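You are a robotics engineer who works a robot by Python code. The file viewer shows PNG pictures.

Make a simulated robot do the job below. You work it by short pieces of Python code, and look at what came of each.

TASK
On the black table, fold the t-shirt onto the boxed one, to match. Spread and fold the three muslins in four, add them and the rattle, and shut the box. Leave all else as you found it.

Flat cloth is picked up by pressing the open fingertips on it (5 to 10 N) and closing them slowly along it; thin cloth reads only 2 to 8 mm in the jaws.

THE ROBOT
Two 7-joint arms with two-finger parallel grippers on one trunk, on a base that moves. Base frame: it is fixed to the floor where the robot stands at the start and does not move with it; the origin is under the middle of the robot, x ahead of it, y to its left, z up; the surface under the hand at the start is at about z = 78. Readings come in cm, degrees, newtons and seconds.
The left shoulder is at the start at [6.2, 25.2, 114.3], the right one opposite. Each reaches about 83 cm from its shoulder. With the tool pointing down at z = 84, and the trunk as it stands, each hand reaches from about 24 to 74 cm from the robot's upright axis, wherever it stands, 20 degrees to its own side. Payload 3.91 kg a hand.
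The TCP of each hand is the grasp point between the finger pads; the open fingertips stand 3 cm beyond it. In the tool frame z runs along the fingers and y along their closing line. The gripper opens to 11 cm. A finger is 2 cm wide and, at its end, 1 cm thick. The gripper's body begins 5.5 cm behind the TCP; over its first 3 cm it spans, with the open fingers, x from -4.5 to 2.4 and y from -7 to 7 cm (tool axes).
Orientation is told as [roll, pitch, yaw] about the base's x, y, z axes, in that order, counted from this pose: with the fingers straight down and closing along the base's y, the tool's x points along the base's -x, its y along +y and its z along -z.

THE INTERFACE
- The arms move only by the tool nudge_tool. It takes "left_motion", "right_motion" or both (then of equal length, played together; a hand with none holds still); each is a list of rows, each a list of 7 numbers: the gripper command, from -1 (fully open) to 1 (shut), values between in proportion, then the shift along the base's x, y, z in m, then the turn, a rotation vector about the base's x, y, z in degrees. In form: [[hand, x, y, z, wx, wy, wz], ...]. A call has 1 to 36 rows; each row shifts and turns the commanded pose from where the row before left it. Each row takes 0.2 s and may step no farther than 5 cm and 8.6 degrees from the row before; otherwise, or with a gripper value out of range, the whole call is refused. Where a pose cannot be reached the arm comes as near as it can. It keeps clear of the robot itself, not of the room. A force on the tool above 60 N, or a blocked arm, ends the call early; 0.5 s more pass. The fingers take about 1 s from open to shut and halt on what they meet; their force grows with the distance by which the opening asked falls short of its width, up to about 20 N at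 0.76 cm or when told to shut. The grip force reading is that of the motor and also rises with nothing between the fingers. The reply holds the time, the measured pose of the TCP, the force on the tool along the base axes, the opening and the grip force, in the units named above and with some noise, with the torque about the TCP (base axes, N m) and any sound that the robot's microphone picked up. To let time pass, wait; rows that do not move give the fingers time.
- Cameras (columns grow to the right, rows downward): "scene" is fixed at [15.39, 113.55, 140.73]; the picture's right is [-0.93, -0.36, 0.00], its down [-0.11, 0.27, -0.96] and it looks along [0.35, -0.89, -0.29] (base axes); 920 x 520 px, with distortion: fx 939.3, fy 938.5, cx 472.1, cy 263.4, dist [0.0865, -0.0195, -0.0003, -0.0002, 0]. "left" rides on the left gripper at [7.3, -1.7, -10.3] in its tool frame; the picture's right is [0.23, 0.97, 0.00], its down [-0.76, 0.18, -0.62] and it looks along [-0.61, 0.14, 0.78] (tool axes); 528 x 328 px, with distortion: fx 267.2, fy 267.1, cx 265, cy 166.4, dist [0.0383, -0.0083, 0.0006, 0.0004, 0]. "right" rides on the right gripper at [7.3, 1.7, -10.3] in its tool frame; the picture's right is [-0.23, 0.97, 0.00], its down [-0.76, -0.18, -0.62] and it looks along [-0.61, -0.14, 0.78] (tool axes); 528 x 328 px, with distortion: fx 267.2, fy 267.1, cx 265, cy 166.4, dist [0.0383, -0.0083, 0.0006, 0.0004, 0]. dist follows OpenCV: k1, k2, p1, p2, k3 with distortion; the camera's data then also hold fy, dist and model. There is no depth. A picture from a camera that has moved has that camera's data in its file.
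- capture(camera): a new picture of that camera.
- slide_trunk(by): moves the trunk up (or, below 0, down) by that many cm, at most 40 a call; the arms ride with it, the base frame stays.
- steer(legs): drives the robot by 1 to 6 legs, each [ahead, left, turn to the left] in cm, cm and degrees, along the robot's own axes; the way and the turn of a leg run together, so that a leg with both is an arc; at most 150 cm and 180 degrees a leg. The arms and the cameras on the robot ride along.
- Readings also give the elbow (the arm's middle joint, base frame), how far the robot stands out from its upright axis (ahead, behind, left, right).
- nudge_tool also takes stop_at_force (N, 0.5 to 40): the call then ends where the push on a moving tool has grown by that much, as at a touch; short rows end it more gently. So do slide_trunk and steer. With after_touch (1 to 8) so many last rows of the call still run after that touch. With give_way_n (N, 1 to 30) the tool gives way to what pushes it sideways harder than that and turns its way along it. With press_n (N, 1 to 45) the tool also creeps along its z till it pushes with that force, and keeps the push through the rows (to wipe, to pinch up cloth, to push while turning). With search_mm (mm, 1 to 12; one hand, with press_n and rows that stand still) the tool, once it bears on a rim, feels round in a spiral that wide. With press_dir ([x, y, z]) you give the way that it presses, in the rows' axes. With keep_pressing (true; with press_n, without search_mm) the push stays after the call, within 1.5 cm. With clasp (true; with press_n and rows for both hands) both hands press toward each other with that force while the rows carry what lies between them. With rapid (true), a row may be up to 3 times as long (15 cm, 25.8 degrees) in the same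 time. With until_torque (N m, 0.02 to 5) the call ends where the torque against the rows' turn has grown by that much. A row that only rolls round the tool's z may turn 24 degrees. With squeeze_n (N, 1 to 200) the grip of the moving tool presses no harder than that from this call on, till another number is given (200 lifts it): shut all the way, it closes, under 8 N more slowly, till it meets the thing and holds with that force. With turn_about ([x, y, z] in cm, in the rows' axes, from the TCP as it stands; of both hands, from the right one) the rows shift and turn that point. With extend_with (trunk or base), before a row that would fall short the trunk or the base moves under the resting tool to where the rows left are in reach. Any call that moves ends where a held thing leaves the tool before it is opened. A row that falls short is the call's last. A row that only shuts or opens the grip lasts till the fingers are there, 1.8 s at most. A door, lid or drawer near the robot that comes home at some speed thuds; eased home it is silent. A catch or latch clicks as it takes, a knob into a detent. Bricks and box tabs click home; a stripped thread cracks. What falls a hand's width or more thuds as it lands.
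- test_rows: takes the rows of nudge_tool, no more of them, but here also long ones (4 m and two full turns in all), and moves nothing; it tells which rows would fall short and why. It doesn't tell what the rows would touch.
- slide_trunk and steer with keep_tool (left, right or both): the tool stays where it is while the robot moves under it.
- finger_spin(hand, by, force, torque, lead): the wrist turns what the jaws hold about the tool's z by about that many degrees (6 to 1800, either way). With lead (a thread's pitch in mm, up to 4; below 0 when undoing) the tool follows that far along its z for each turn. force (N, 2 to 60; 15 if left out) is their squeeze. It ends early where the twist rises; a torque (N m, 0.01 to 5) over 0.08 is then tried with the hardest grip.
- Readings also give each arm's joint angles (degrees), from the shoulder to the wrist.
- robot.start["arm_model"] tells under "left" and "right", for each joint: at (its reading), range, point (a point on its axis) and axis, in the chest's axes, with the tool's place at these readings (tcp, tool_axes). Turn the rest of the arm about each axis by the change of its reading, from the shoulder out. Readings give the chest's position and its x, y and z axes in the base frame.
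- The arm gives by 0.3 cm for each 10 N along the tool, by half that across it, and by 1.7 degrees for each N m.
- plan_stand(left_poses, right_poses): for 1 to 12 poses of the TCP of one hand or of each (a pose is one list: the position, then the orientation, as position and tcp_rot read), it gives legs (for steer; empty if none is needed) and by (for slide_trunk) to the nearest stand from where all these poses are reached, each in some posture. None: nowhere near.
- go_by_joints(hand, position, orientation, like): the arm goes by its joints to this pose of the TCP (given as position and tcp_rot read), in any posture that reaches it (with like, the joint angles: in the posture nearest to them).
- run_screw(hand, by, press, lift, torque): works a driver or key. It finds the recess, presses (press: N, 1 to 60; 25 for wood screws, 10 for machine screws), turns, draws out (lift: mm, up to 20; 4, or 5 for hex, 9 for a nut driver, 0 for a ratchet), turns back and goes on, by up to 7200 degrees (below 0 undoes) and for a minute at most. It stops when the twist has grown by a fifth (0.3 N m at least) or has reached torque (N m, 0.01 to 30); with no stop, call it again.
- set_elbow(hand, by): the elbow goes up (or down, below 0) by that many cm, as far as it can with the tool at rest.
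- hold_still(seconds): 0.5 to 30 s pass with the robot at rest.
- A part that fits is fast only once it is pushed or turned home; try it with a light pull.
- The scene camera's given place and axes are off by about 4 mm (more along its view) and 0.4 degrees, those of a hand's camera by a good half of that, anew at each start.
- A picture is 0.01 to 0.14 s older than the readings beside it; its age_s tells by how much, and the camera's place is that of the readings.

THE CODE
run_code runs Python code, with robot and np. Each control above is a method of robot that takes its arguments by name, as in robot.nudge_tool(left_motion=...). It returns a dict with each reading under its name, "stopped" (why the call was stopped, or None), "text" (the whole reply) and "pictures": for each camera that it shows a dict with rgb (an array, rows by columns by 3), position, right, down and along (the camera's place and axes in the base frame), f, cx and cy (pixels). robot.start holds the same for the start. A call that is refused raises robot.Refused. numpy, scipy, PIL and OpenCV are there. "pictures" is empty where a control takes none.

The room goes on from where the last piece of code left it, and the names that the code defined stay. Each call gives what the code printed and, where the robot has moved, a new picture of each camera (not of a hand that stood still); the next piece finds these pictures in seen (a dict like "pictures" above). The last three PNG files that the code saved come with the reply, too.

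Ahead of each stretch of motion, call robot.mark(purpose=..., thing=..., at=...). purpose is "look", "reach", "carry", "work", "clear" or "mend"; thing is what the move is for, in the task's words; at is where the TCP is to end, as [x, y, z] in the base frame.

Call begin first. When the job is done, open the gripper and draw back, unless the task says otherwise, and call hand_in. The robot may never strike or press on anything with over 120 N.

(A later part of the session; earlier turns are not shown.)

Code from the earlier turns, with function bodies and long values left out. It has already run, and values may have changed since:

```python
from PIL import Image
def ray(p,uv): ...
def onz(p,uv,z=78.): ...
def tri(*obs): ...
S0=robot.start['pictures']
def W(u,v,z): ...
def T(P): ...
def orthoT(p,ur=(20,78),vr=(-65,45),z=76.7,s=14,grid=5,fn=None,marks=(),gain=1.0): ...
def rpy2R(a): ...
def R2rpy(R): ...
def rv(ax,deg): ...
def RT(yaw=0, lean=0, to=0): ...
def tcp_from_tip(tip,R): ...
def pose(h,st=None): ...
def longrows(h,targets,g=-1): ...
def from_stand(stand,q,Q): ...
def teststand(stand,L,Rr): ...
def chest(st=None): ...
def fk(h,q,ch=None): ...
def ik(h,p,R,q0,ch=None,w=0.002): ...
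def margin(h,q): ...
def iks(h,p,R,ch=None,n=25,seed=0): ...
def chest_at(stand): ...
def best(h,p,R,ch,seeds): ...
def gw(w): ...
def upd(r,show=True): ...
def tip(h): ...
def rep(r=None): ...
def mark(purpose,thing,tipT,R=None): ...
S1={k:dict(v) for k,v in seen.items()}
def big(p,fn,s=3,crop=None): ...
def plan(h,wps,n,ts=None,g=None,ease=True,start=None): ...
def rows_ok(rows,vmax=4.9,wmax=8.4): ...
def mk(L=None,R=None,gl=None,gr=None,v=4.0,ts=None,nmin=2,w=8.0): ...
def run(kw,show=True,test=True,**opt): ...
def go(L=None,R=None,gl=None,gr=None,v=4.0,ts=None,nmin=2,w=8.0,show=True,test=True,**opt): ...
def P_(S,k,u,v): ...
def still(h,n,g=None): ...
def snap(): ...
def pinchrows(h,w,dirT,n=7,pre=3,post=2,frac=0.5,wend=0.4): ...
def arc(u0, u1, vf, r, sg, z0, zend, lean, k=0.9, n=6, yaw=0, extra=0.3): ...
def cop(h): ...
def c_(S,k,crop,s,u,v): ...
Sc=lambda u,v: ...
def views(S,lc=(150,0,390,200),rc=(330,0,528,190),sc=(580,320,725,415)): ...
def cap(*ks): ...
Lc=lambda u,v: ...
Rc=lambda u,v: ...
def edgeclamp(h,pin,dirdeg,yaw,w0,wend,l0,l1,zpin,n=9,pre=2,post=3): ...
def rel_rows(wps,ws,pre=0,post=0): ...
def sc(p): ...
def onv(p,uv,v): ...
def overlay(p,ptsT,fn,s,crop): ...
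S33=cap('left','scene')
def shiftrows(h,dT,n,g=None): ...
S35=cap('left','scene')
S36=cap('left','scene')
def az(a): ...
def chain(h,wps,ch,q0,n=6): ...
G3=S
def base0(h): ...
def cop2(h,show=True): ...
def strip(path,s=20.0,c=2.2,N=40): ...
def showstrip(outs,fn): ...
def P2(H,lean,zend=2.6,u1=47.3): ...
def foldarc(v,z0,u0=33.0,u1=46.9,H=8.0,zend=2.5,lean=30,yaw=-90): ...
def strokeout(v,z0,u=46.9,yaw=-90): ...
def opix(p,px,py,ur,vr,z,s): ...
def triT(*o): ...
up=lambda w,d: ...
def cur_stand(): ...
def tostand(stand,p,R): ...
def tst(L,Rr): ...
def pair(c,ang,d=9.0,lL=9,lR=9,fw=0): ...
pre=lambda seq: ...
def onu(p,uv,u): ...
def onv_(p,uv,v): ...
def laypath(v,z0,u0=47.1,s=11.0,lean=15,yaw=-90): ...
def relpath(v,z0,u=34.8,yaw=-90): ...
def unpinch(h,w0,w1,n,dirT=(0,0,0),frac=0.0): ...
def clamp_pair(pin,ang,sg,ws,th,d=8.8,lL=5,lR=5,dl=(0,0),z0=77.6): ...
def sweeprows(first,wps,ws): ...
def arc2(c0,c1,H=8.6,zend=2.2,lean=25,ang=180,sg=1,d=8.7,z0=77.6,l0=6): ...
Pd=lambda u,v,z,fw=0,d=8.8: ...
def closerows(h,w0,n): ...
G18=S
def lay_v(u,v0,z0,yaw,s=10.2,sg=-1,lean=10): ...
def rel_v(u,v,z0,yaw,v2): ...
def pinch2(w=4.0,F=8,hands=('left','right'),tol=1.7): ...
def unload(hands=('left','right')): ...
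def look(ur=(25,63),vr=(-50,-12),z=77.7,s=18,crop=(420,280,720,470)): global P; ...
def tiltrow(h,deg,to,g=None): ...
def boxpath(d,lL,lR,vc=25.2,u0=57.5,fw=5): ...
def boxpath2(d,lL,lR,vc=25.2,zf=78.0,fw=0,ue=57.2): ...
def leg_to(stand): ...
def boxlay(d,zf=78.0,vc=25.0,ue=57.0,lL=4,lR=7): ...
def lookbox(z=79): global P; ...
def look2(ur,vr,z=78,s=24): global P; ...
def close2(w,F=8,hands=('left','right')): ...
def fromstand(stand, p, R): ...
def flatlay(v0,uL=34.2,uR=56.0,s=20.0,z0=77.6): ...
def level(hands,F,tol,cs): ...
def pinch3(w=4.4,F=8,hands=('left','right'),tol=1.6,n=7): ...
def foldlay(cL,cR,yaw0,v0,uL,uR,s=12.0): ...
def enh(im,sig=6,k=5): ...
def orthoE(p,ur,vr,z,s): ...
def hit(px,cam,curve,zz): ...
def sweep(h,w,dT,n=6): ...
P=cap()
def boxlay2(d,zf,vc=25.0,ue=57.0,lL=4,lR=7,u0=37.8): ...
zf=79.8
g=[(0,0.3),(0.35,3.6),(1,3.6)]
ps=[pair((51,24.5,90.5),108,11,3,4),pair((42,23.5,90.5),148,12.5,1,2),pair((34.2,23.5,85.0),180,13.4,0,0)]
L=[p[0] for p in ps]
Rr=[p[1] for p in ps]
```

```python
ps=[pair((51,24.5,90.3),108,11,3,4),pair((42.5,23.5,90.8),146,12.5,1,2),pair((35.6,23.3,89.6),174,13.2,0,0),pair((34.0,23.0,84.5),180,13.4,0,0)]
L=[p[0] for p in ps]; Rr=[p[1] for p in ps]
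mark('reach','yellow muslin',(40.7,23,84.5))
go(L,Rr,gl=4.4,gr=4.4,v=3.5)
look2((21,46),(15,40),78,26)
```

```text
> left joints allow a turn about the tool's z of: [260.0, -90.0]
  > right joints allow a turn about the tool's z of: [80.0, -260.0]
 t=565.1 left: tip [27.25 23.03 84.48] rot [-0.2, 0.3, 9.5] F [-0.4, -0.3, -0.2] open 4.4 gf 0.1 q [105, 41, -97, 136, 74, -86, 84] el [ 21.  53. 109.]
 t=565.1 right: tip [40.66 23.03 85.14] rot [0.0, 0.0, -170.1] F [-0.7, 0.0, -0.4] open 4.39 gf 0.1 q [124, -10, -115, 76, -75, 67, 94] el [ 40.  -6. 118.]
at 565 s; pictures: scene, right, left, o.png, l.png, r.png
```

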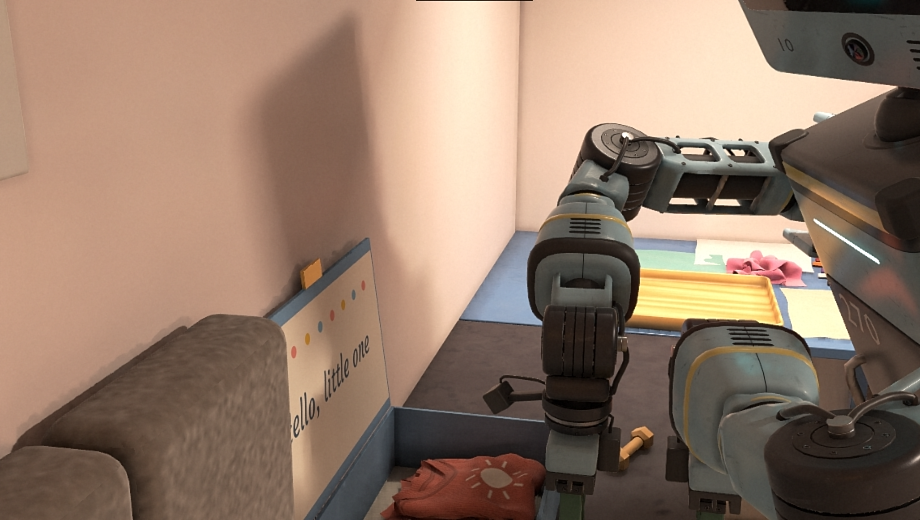

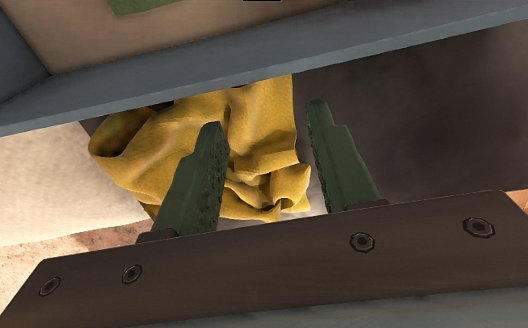

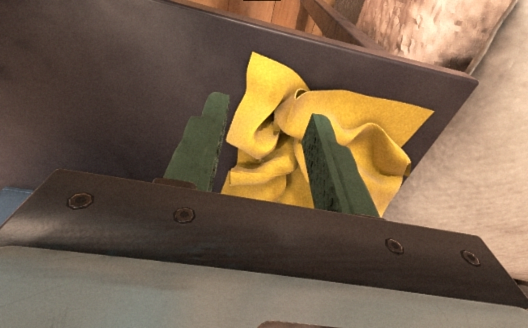

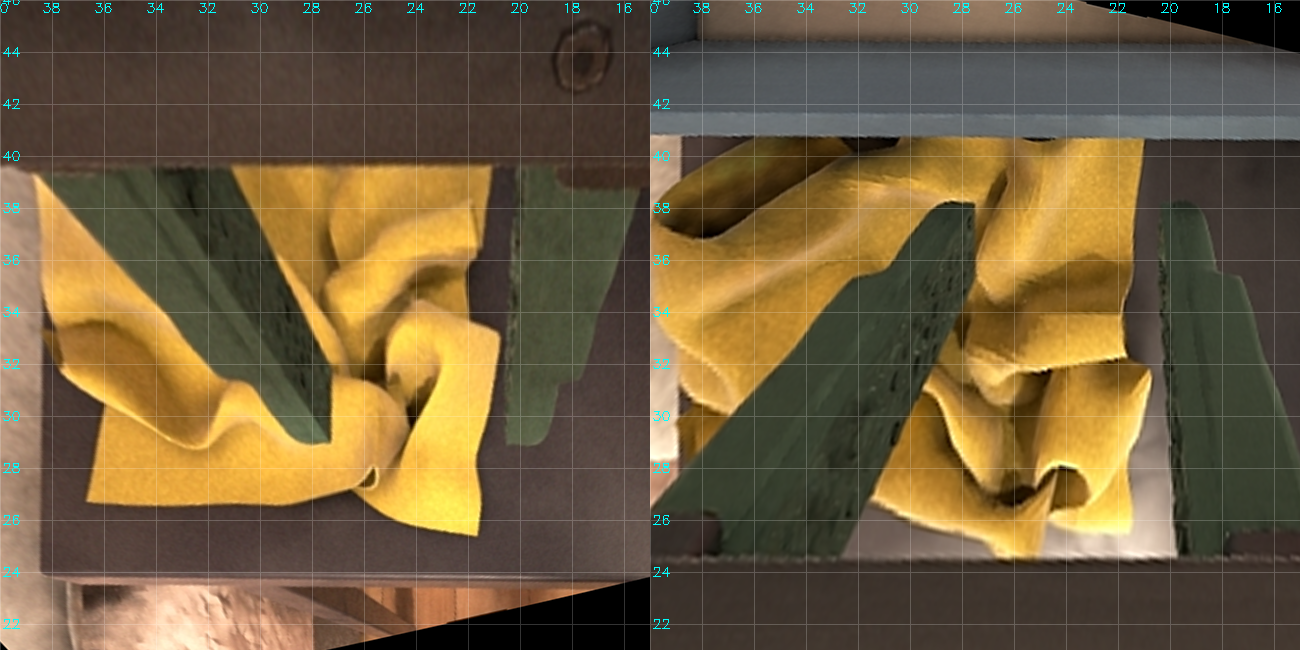

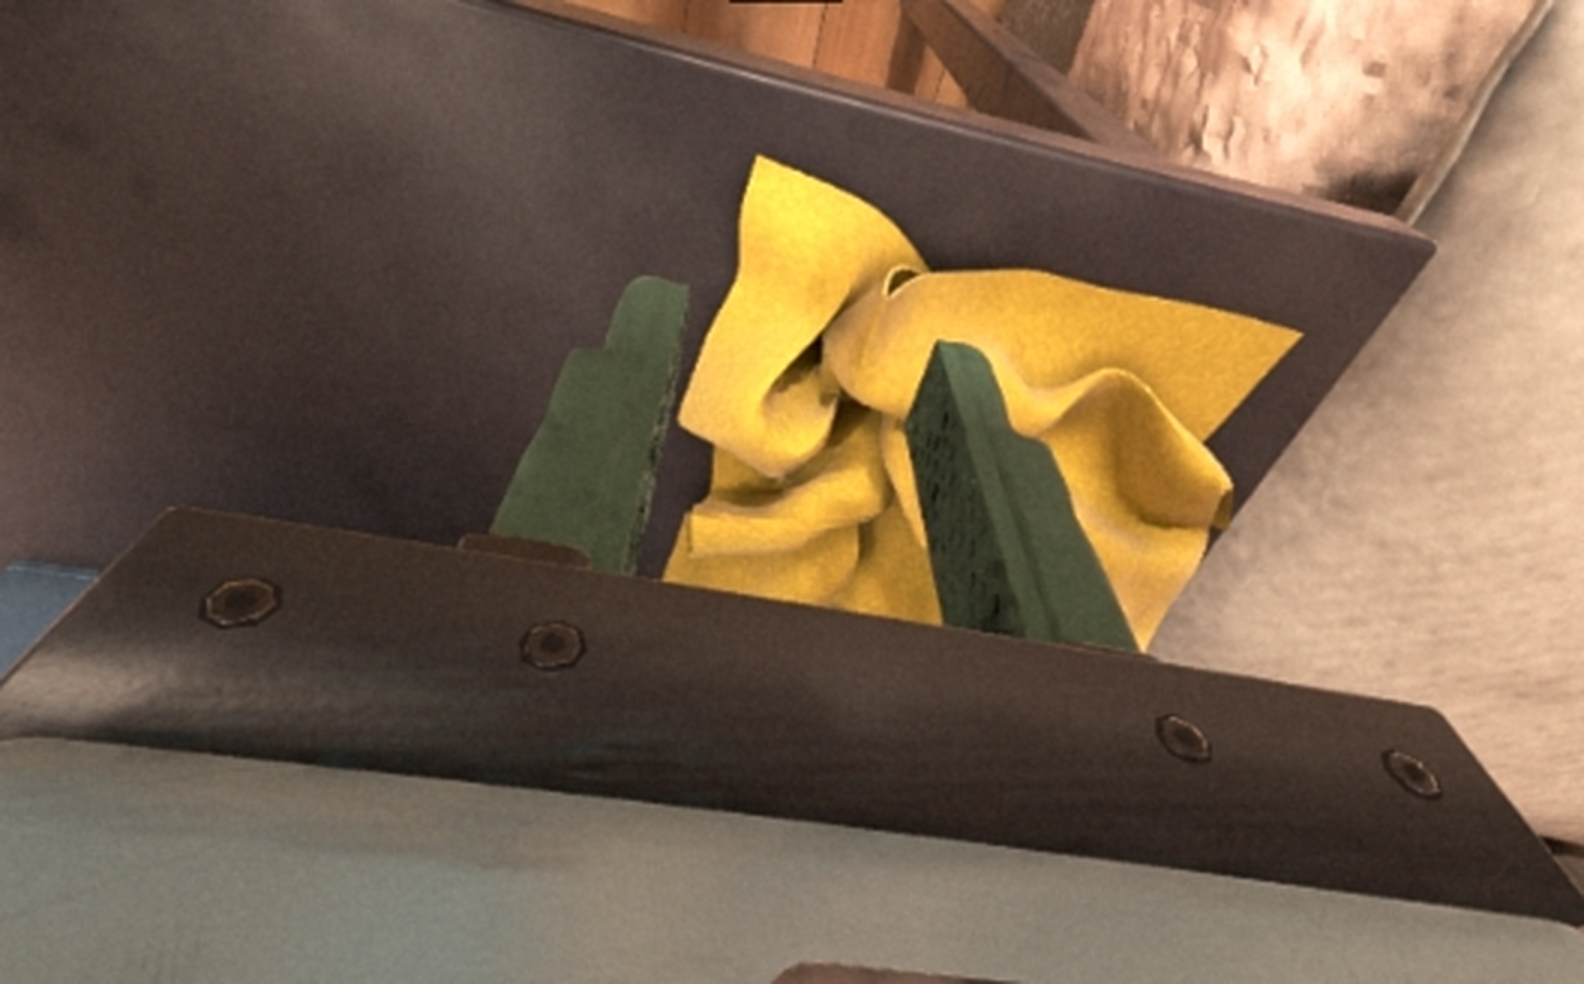

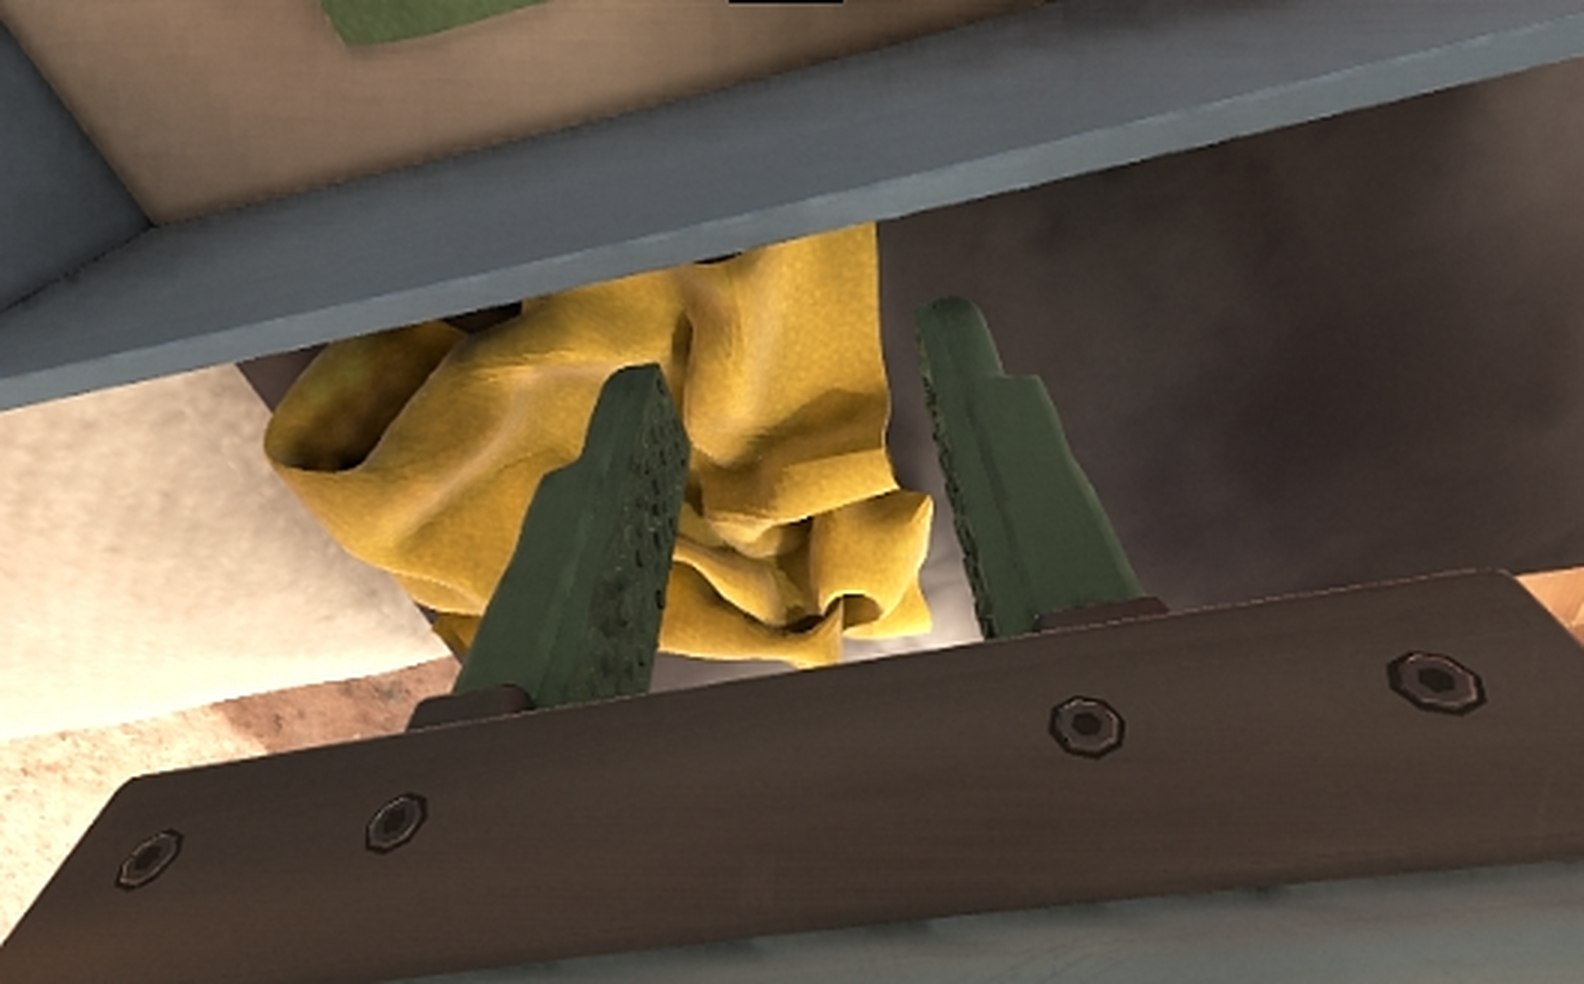

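```python
PY=P
for k,vv in list(globals().items()):
    if isinstance(vv,dict):
        if 'rgb' in vv: print(k,'pic',T(np.array(vv['position'])).round(1))
        elif any(isinstance(x,dict) and 'rgb' in x for x in vv.values()):
            print(k,{kk:T(np.array(x['position'])).round(0).tolist() for kk,x in vv.items() if isinstance(x,dict) and 'rgb' in x and kk!='scene'})
```

```text
seen {'right': [48.0, 21.0, 98.0], 'left': [20.0, 21.0, 98.0]}
S0 {'right': [29.0, -3.0, 131.0], 'left': [30.0, 26.0, 124.0]}
P {'left': [20.0, 21.0, 98.0], 'right': [48.0, 21.0, 98.0]}
S1 {'right': [28.0, -30.0, 131.0], 'left': [32.0, -1.0, 124.0]}
S2 {'right': [40.0, -51.0, 104.0], 'left': [19.0, -48.0, 103.0]}
S3 {'right': [42.0, -52.0, 92.0], 'left': [20.0, -49.0, 91.0]}
S4 {'right': [42.0, -29.0, 92.0], 'left': [20.0, -37.0, 92.0]}
S5 {'right': [41.0, -31.0, 103.0], 'left': [20.0, -33.0, 102.0]}
S6 {'right': [20.0, -24.0, 99.0], 'left': [41.0, -19.0, 99.0]}
S7 {'right': [20.0, -35.0, 92.0], 'left': [42.0, -42.0, 92.0]}
S8 {'right': [19.0, -37.0, 101.0], 'left': [41.0, -39.0, 103.0]}
S9 {'left': [57.0, -28.0, 98.0]}
S10 {'right': [25.0, -59.0, 110.0], 'left': [56.0, -28.0, 91.0]}
S11 {'right': [25.0, -59.0, 110.0], 'left': [56.0, -28.0, 91.0]}
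S12 {'right': [25.0, -59.0, 110.0], 'left': [23.0, -28.0, 91.0]}
S13 {'right': [25.0, -59.0, 110.0], 'left': [20.0, -37.0, 103.0]}
S14 {'left': [24.0, -28.0, 93.0], 'right': [25.0, -59.0, 110.0]}
S15 {'left': [24.0, -28.0, 93.0], 'right': [25.0, -59.0, 110.0]}
S16 {'left': [18.0, -38.0, 94.0], 'right': [25.0, -59.0, 110.0]}
S17 {'left': [20.0, -39.0, 104.0], 'right': [25.0, -59.0, 110.0]}
S18 {'left': [35.0, -28.0, 92.0], 'right': [25.0, -59.0, 110.0]}
S19 {'left': [33.0, -28.0, 92.0], 'right': [25.0, -59.0, 110.0]}
S20 {'left': [41.0, -28.0, 97.0], 'right': [25.0, -59.0, 110.0]}
S21 {'left': [40.0, -28.0, 92.0], 'right': [25.0, -59.0, 110.0]}
S22 {'left': [40.0, -28.0, 92.0], 'right': [25.0, -59.0, 110.0]}
S23 {'left': [33.0, -28.0, 110.0], 'right': [25.0, -59.0, 110.0]}
S24 {'left': [54.0, 3.0, 118.0]}
S25 {'left': [55.0, 3.0, 107.0]}
S26 {'left': [55.0, 3.0, 109.0]}
S27 {'left': [60.0, 3.0, 112.0]}
S pic [ 34.9 109.2 140.7]
S28 {'left': [52.0, 3.0, 109.0]}
S29 {'left': [63.0, 3.0, 112.0]}
S30 {'left': [48.0, 3.0, 98.0]}
S31 {'left': [50.0, 3.0, 95.0]}
S32a {'left': [41.0, 3.0, 99.0]}
S32 {'left': [43.0, 3.0, 97.0]}
S33 {'left': [44.0, 9.0, 106.0]}
S34 {'left': [50.0, 9.0, 94.0]}
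S35 {'left': [41.0, 8.0, 108.0]}
S36a {'left': [43.0, 9.0, 95.0]}
S36 {'left': [39.0, 8.0, 108.0]}
G1 {'left': [47.0, -10.0, 98.0], 'right': [25.0, -59.0, 110.0]}
G2 pic [47.3 -9.5 93.9]
G3 {'left': [45.0, 17.0, 111.0], 'right': [56.0, -8.0, 101.0]}
G4 {'left': [52.0, -12.0, 103.0], 'right': [48.0, -39.0, 93.0]}
G5 {'left': [31.0, -14.0, 93.0], 'right': [35.0, -37.0, 94.0]}
G6 {'left': [52.0, -14.0, 92.0], 'right': [55.0, -36.0, 91.0]}
G7 {'left': [53.0, -14.0, 98.0], 'right': [57.0, -36.0, 99.0]}
G8 {'left': [47.0, -14.0, 96.0], 'right': [45.0, -36.0, 96.0]}
G9 {'left': [30.0, -14.0, 91.0], 'right': [33.0, -36.0, 92.0]}
G10 {'left': [28.0, -34.0, 98.0], 'right': [54.0, -34.0, 99.0]}
G11 {'left': [27.0, -42.0, 96.0], 'right': [53.0, -42.0, 97.0]}
G12 {'left': [27.0, -19.0, 92.0], 'right': [53.0, -19.0, 92.0]}
G13 {'left': [28.0, -24.0, 103.0], 'right': [53.0, -24.0, 103.0]}
G14 {'left': [29.0, -46.0, 91.0], 'right': [55.0, -46.0, 92.0]}
G15 {'left': [29.0, -34.0, 97.0], 'right': [56.0, -34.0, 98.0]}
G16 {'left': [28.0, -34.0, 96.0], 'right': [56.0, -33.0, 92.0]}
G17 {'left': [41.0, -5.0, 104.0], 'right': [37.0, -33.0, 95.0]}
G18 {'left': [41.0, 3.0, 109.0], 'right': [40.0, -34.0, 120.0]}
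G19 {'left': [41.0, 3.0, 109.0], 'right': [64.0, -34.0, 94.0]}
G20 {'left': [31.0, -36.0, 98.0]}
G21 pic [ 31.3 -38.1  92.2]
G22 {'left': [27.0, -30.0, 97.0], 'right': [63.0, -31.0, 97.0]}
PG {'left': [54.0, 38.0, 100.0], 'right': [54.0, 11.0, 100.0]}
PY {'left': [20.0, 21.0, 98.0], 'right': [48.0, 21.0, 98.0]}
at 565 s; pictures: none, as the robot has not moved
```

```python
ims=[orthoT(p,(21,46),(15,40),78,24,grid=2) for p in (S0['left'],S0['right'],S1['left'],S35['left'])]
Image.fromarray(np.vstack([np.hstack(ims[:2]),np.hstack(ims[2:])])).save('o.png')
ims=[orthoT(p,(21,46),(15,40),78,24,grid=2) for p in (S33['left'],S36['left'],G3['left'],G18['left'])]
Image.fromarray(np.vstack([np.hstack(ims[:2]),np.hstack(ims[2:])])).save('o2.png')
```

```text
at 565 s; pictures: o.png, o2.png
```

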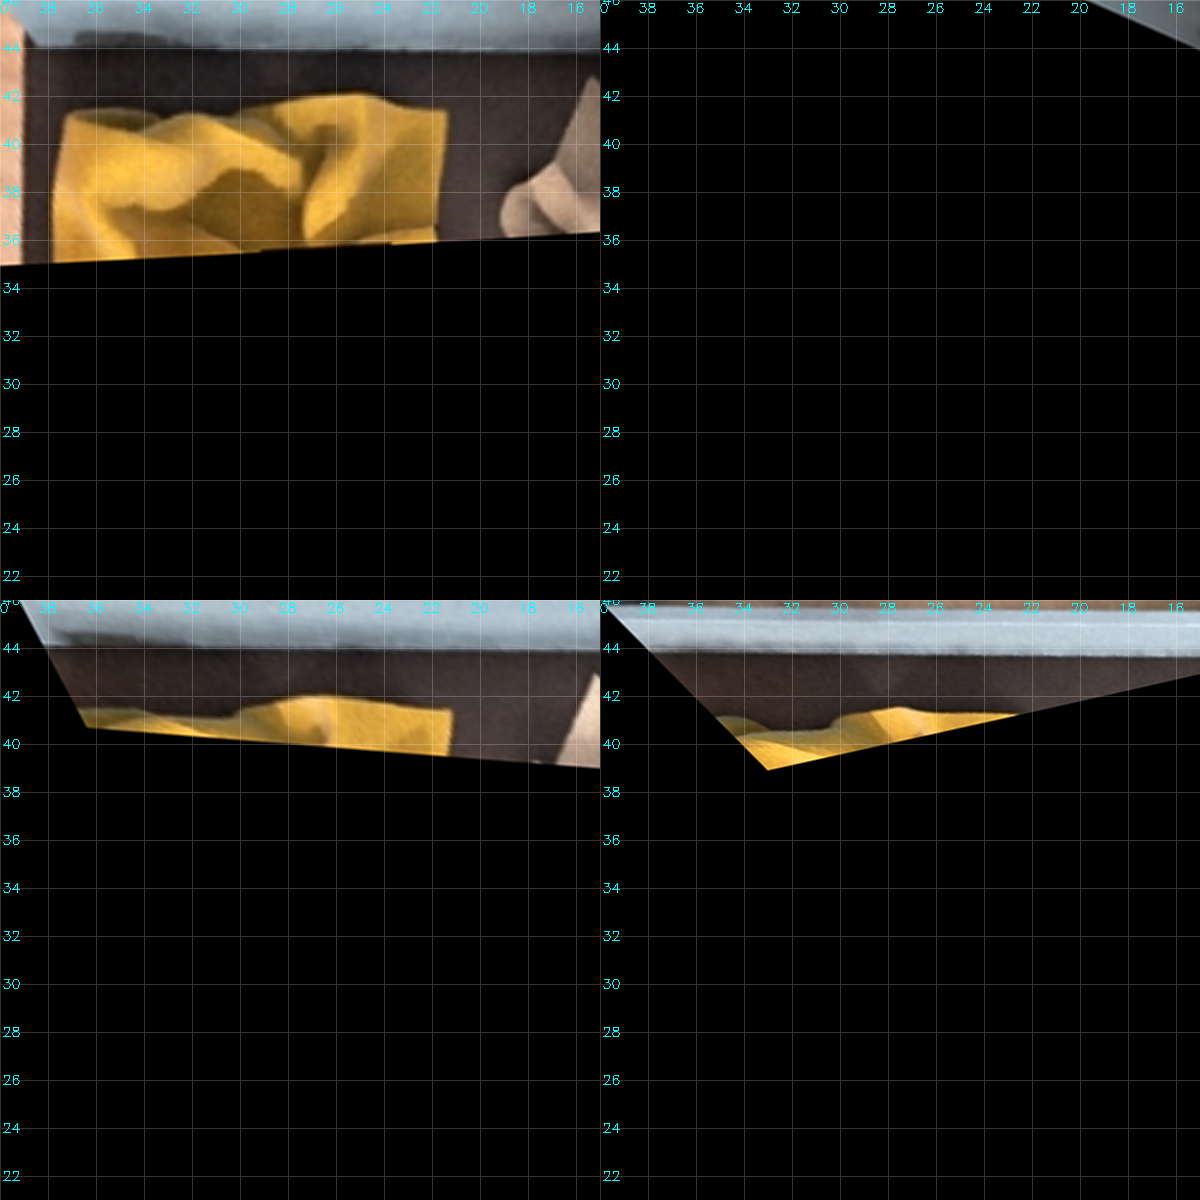

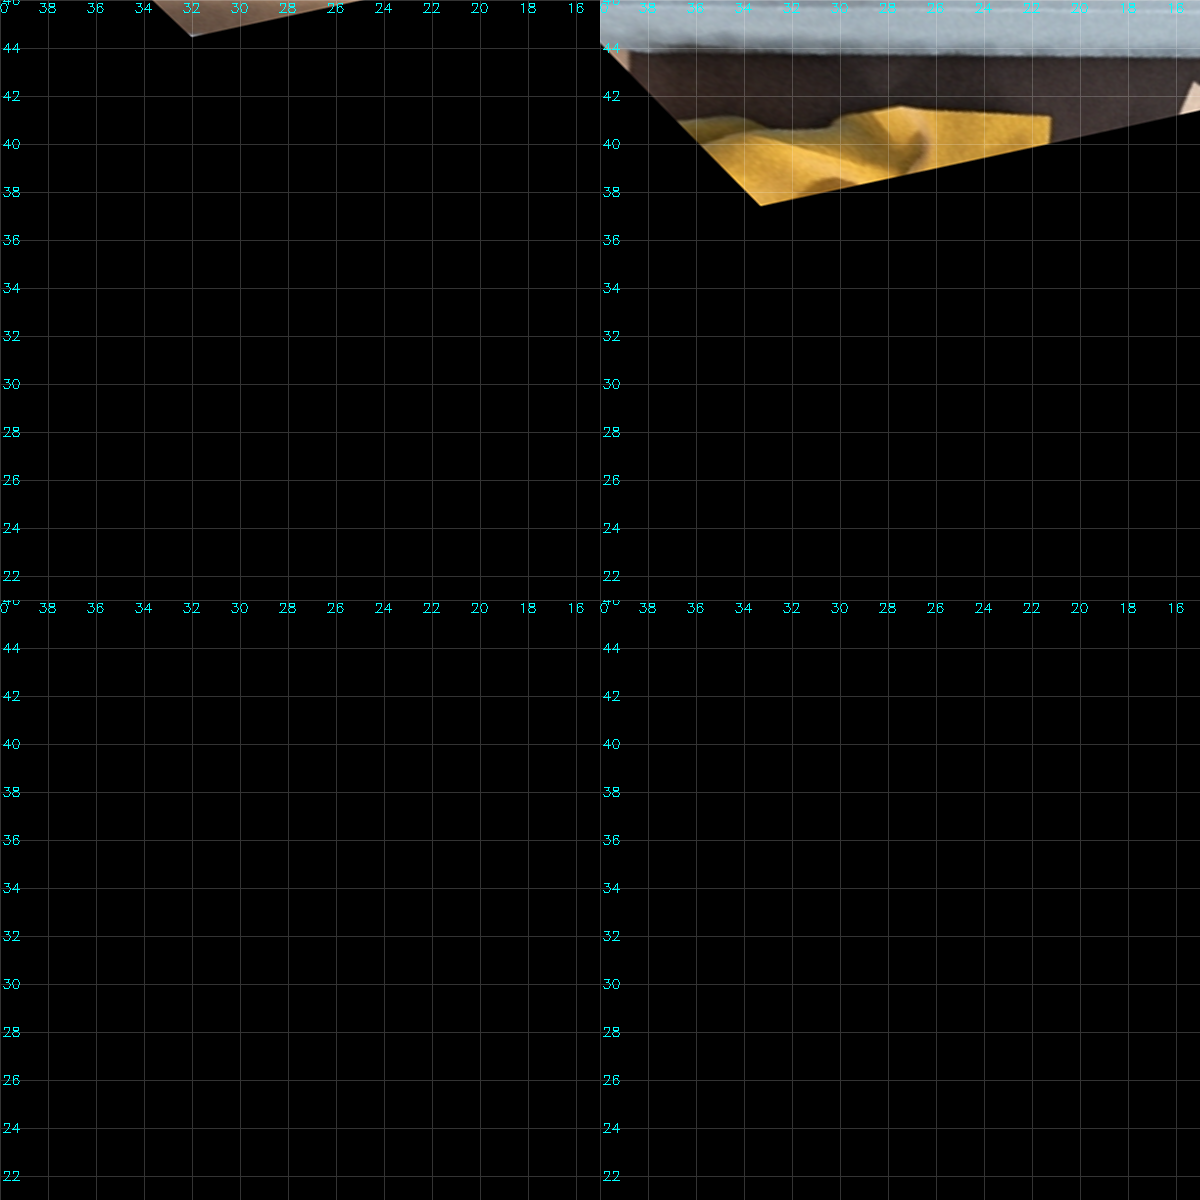

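```python
print(triT((P['left'],(900/3,268/3)),(P['right'],(838/3,600/3))))
print(triT((P['left'],(758/3,155/3)),(P['right'],(930/3,632/3))))
big(P['left'],'l.png',10,(215,40,345,170)); big(P['right'],'r.png',10,(210,130,330,230))
```

```text
(array([27.2 , 25.12, 78.17]), array([0.58, 0.58]))
(array([25.27, 21.61, 78.48]), array([0.08, 0.08]))
at 565 s; pictures: l.png, r.png
```

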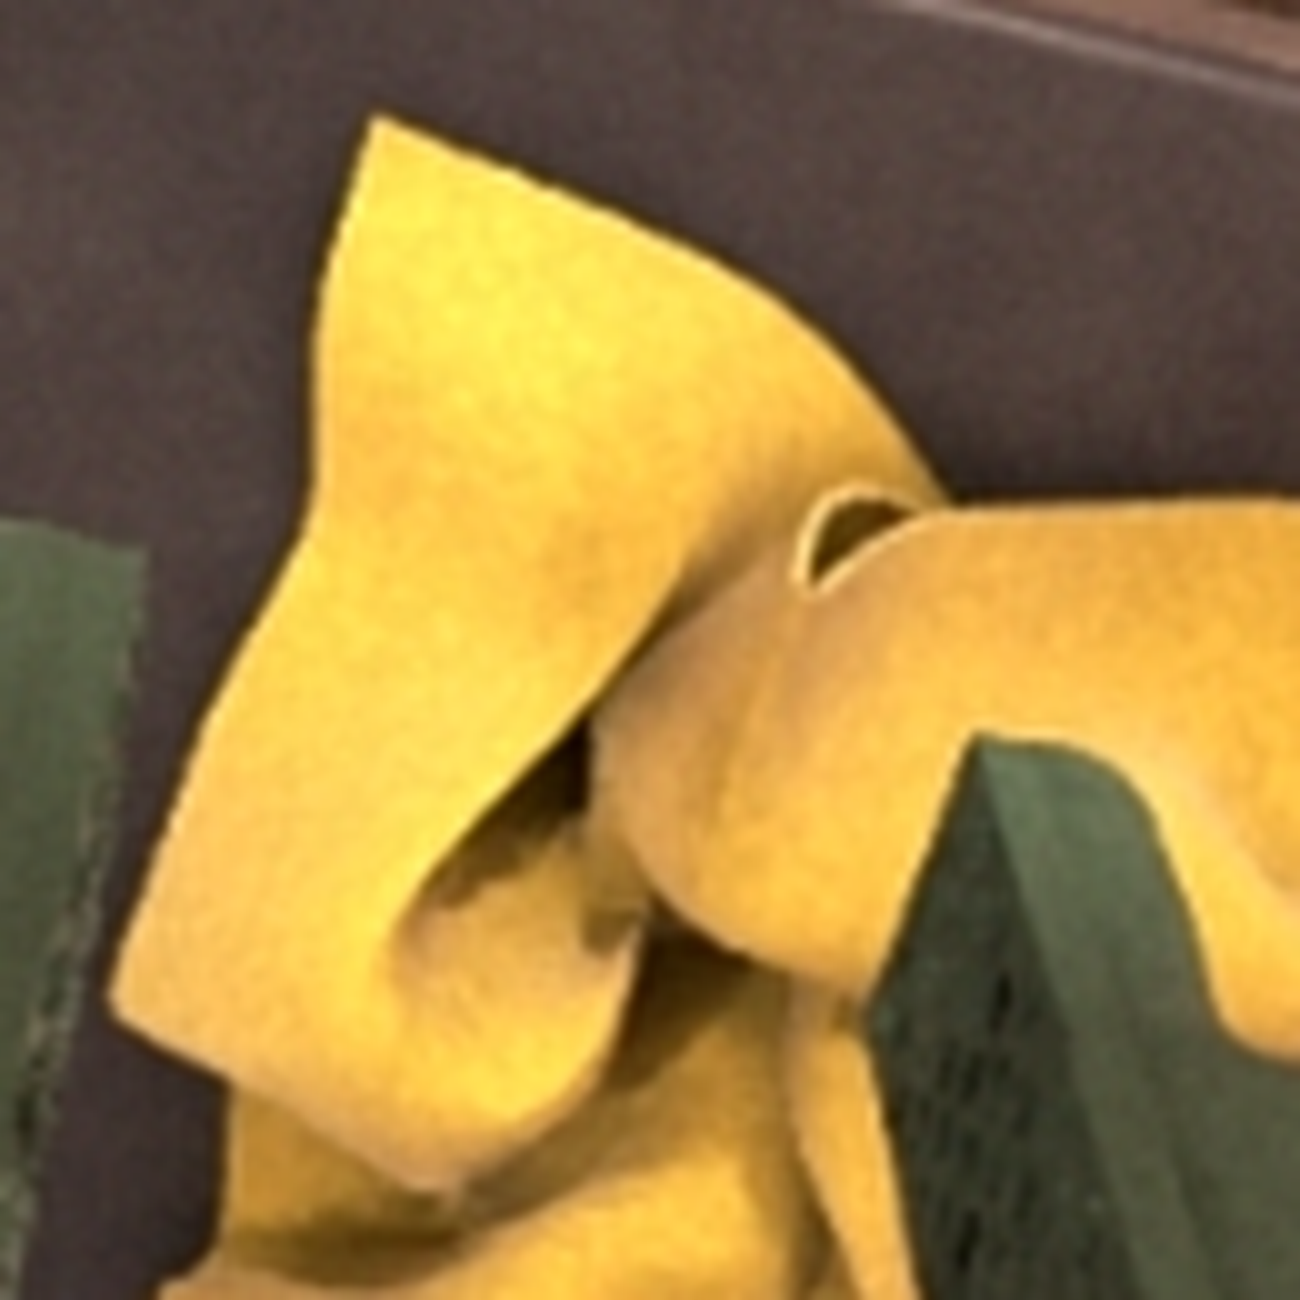

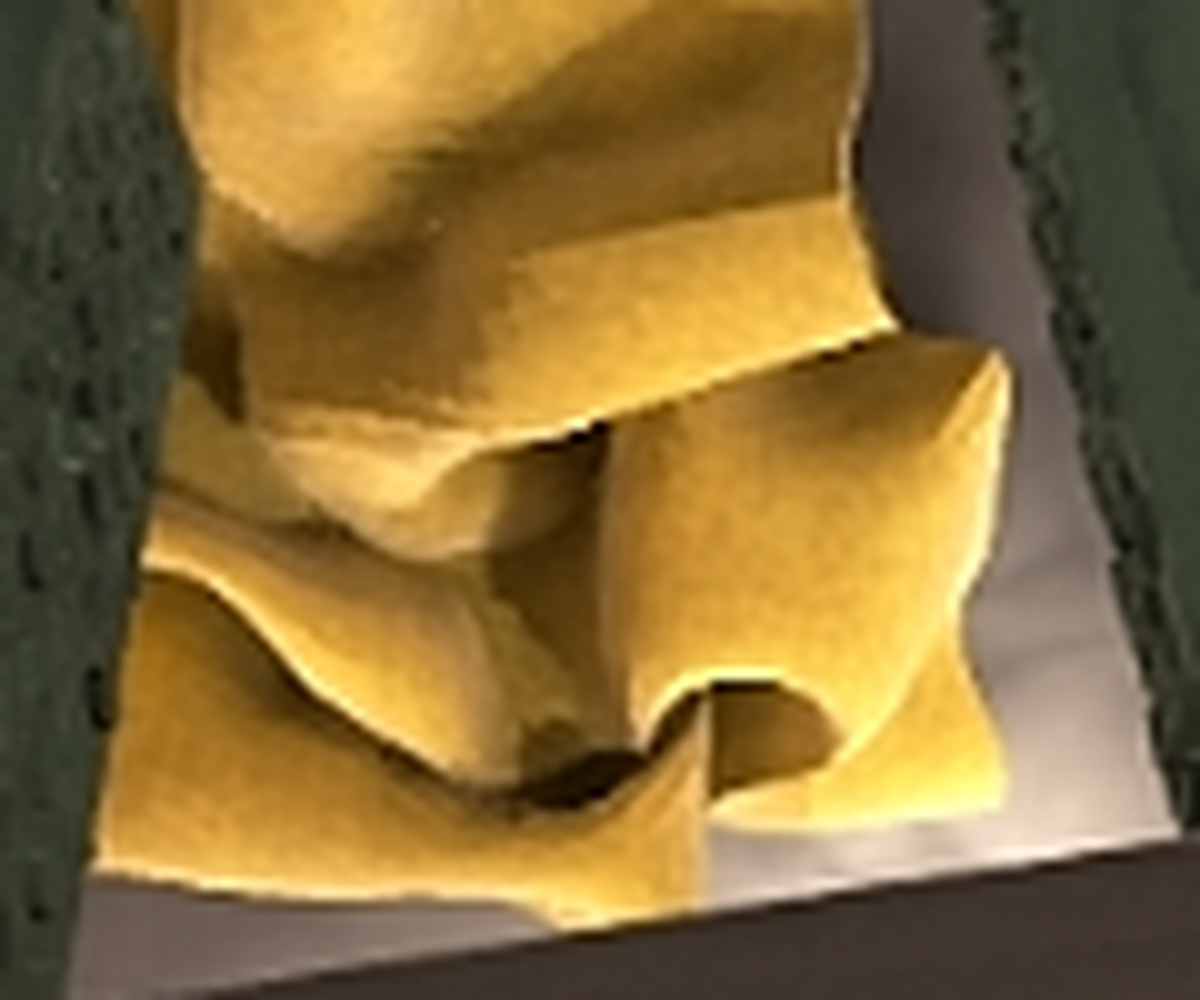

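```python
RL_=RT(0,2.4,90); RR_=RT(-180,2.4,90)
mark('reach','yellow muslin',(40.05,22.6,79.05),RR_)
go([((26.65,22.85,81.2),RL_),((26.65,23.05,78.45),RL_)],[((40.1,22.5,81.8),RR_),((40.05,22.6,79.05),RR_)],gl=[(0,4.4),(.55,0.6),(1,0.6)],gr=[(0,4.4),(.55,0.6),(1,0.6)],ts=[.6,1],nmin=8)
look2((21,46),(15,40),77.8,26)
```

```text
> left joints allow a turn about the tool's z of: [270.0, -100.0]
  > right joints allow a turn about the tool's z of: [70.0, -260.0]
 t=567.3 left: tip [26.69 22.97 78.44] rot [2.2, -0.2, 10.2] F [-0.1, 0.0, -0.1] open 0.65 gf 0.0 q [99, 38, -104, 132, 64, -84, 86] el [ 22.  52. 106.]
 t=567.3 right: tip [40.03 22.63 79.05] rot [-2.3, -0.1, -169.6] F [-0.9, -0.1, -0.3] open 0.51 gf 0.0 q [119, -10, -120, 77, -79, 59, 95] el [ 40.  -6. 115.]
at 567 s; pictures: scene, right, left, o.png, l.png, r.png
```

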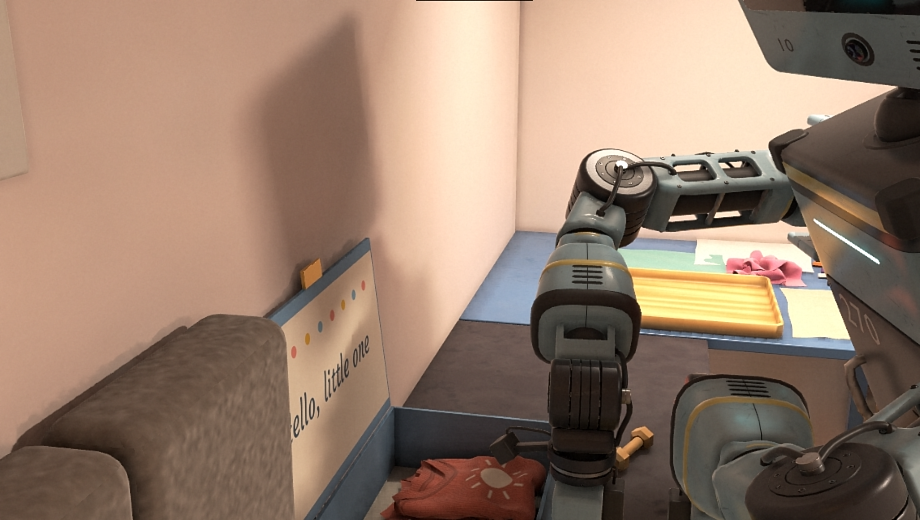

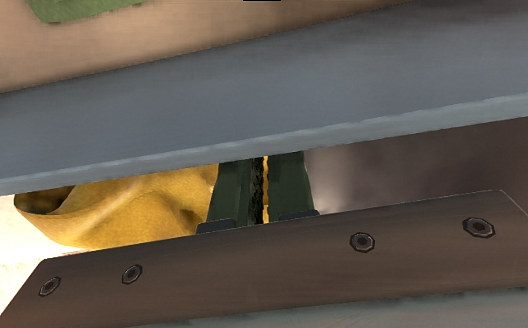

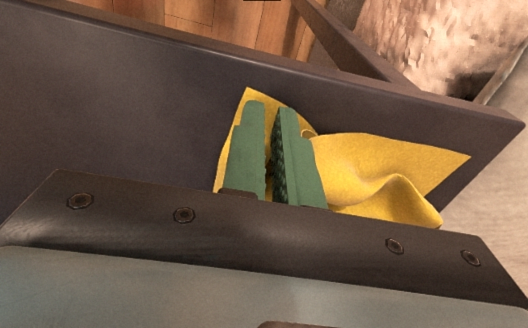

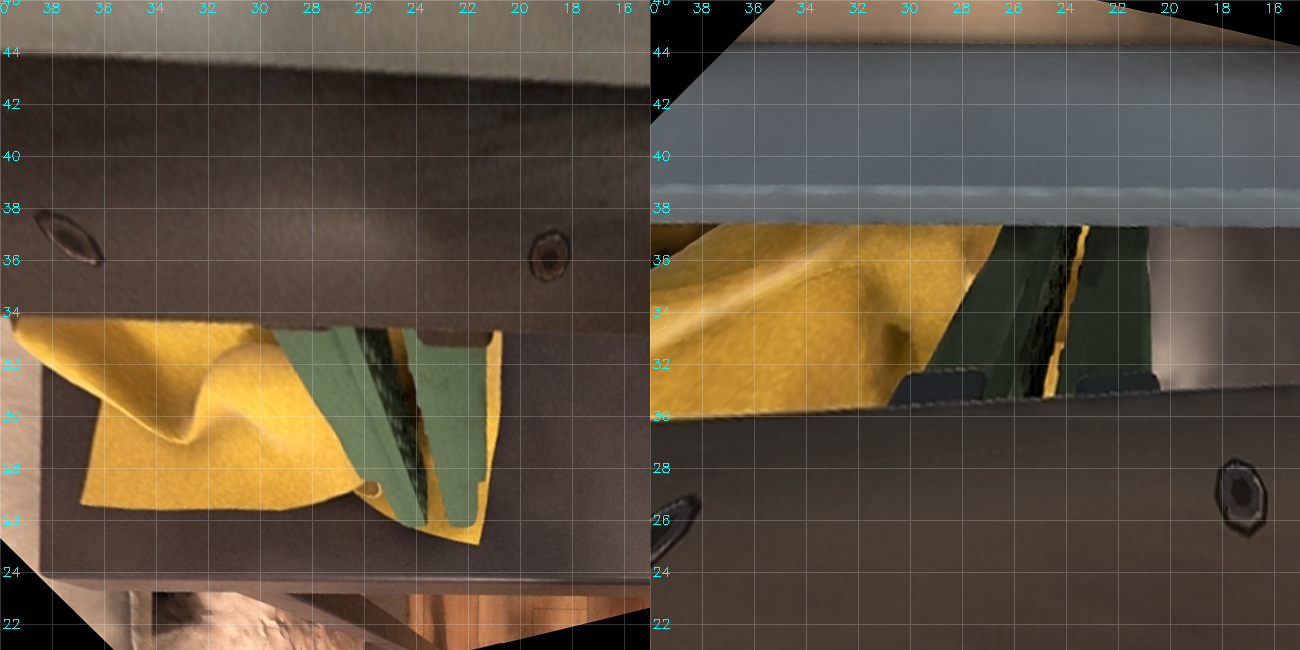

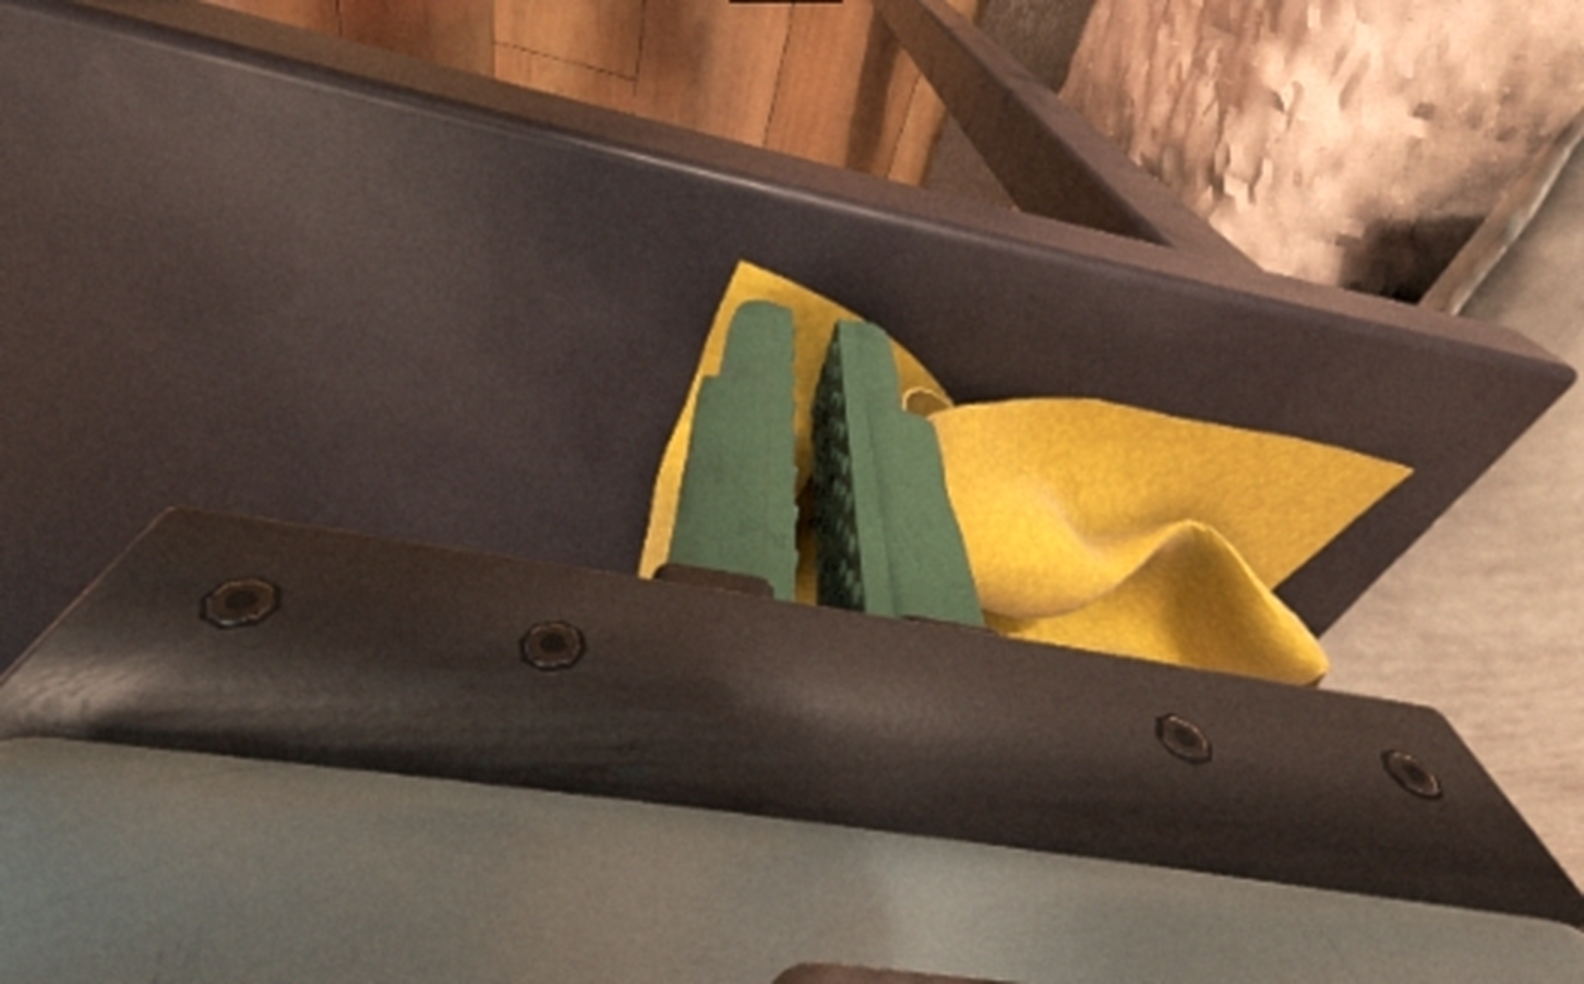

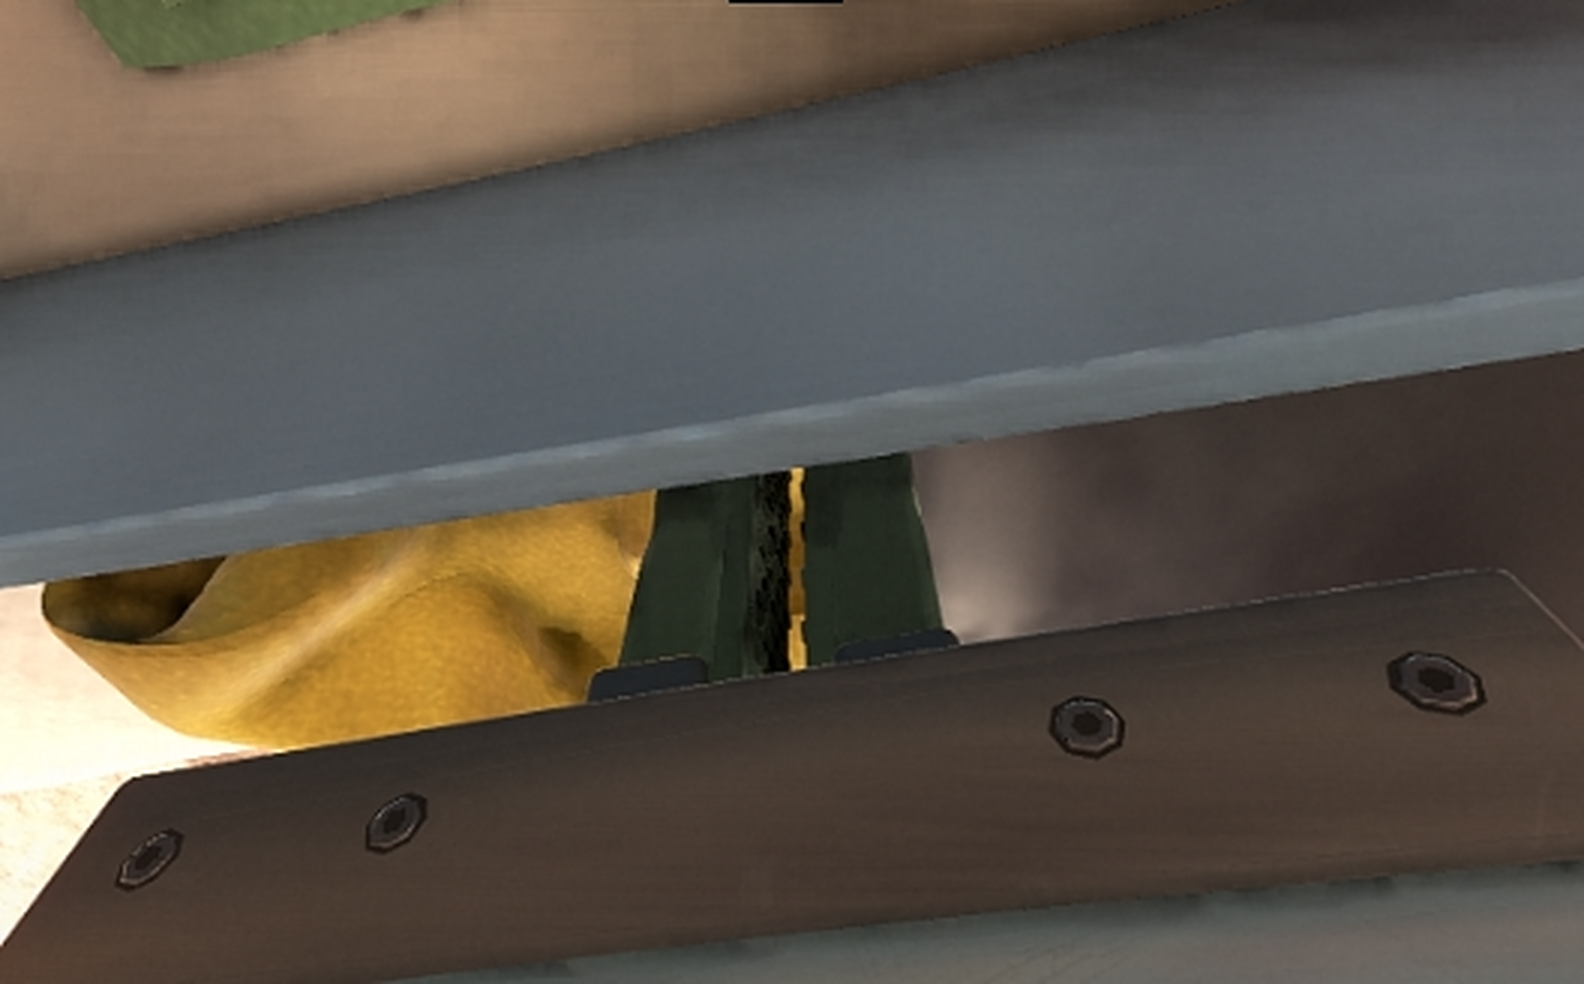

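```python
H=('left','right')
mark('work','yellow muslin',(40.05,21.6,78.3),RR_)
for h in H: base0(h)
run({h+'_motion':still(h,4) for h in H},show=False,test=False,press_n=5,keep_pressing=True)
for h in H: cop2(h)
run({h+'_motion':unpinch(h,0.6,4.4,7,az(90),-0.25)+still(h,1,4.4) for h in H},test=False,press_n=5,keep_pressing=True)
for h in H: cop2(h)
look2((21,46),(15,40),77.8,26)
```

```text
left CoP along tool y (az 90) 0.01 tool x -1.03 F [-0.1  0.   3.3] tip [26.72 22.98 77.85]
right CoP along tool y (az -90) 1.69 tool x -0.28 F [0.  0.2 1. ] tip [40.08 22.6  78.28]
  > left joints allow a turn about the tool's z of: [280.0, -100.0]
  > right joints allow a turn about the tool's z of: [70.0, -260.0]
 t=570.3 left: tip [26.67 22.13 77.92] rot [2.4, 0.0, 10.0] F [-0.9, 1.1, 5.9] open 4.39 gf 0.0 q [98, 36, -104, 131, 63, -84, 86] el [ 22.  51. 105.]
 t=570.3 right: tip [40.   21.76 78.36] rot [-2.3, -0.1, -169.8] F [-1.3, 1.1, 4.2] open 4.35 gf 0.1 q [119, -9, -120, 78, -80, 58, 96] el [ 40.  -6. 115.]
left CoP along tool y (az 90) -2.79 tool x -0.44 F [-0.6  1.2  6. ] tip [26.67 22.13 77.92]
right CoP along tool y (az -90) 3.46 tool x -1.0 F [-0.2  1.3  4.5] tip [40.   21.76 78.36]
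at 570 s; pictures: scene, right, left, o.png, l.png, r.png
```

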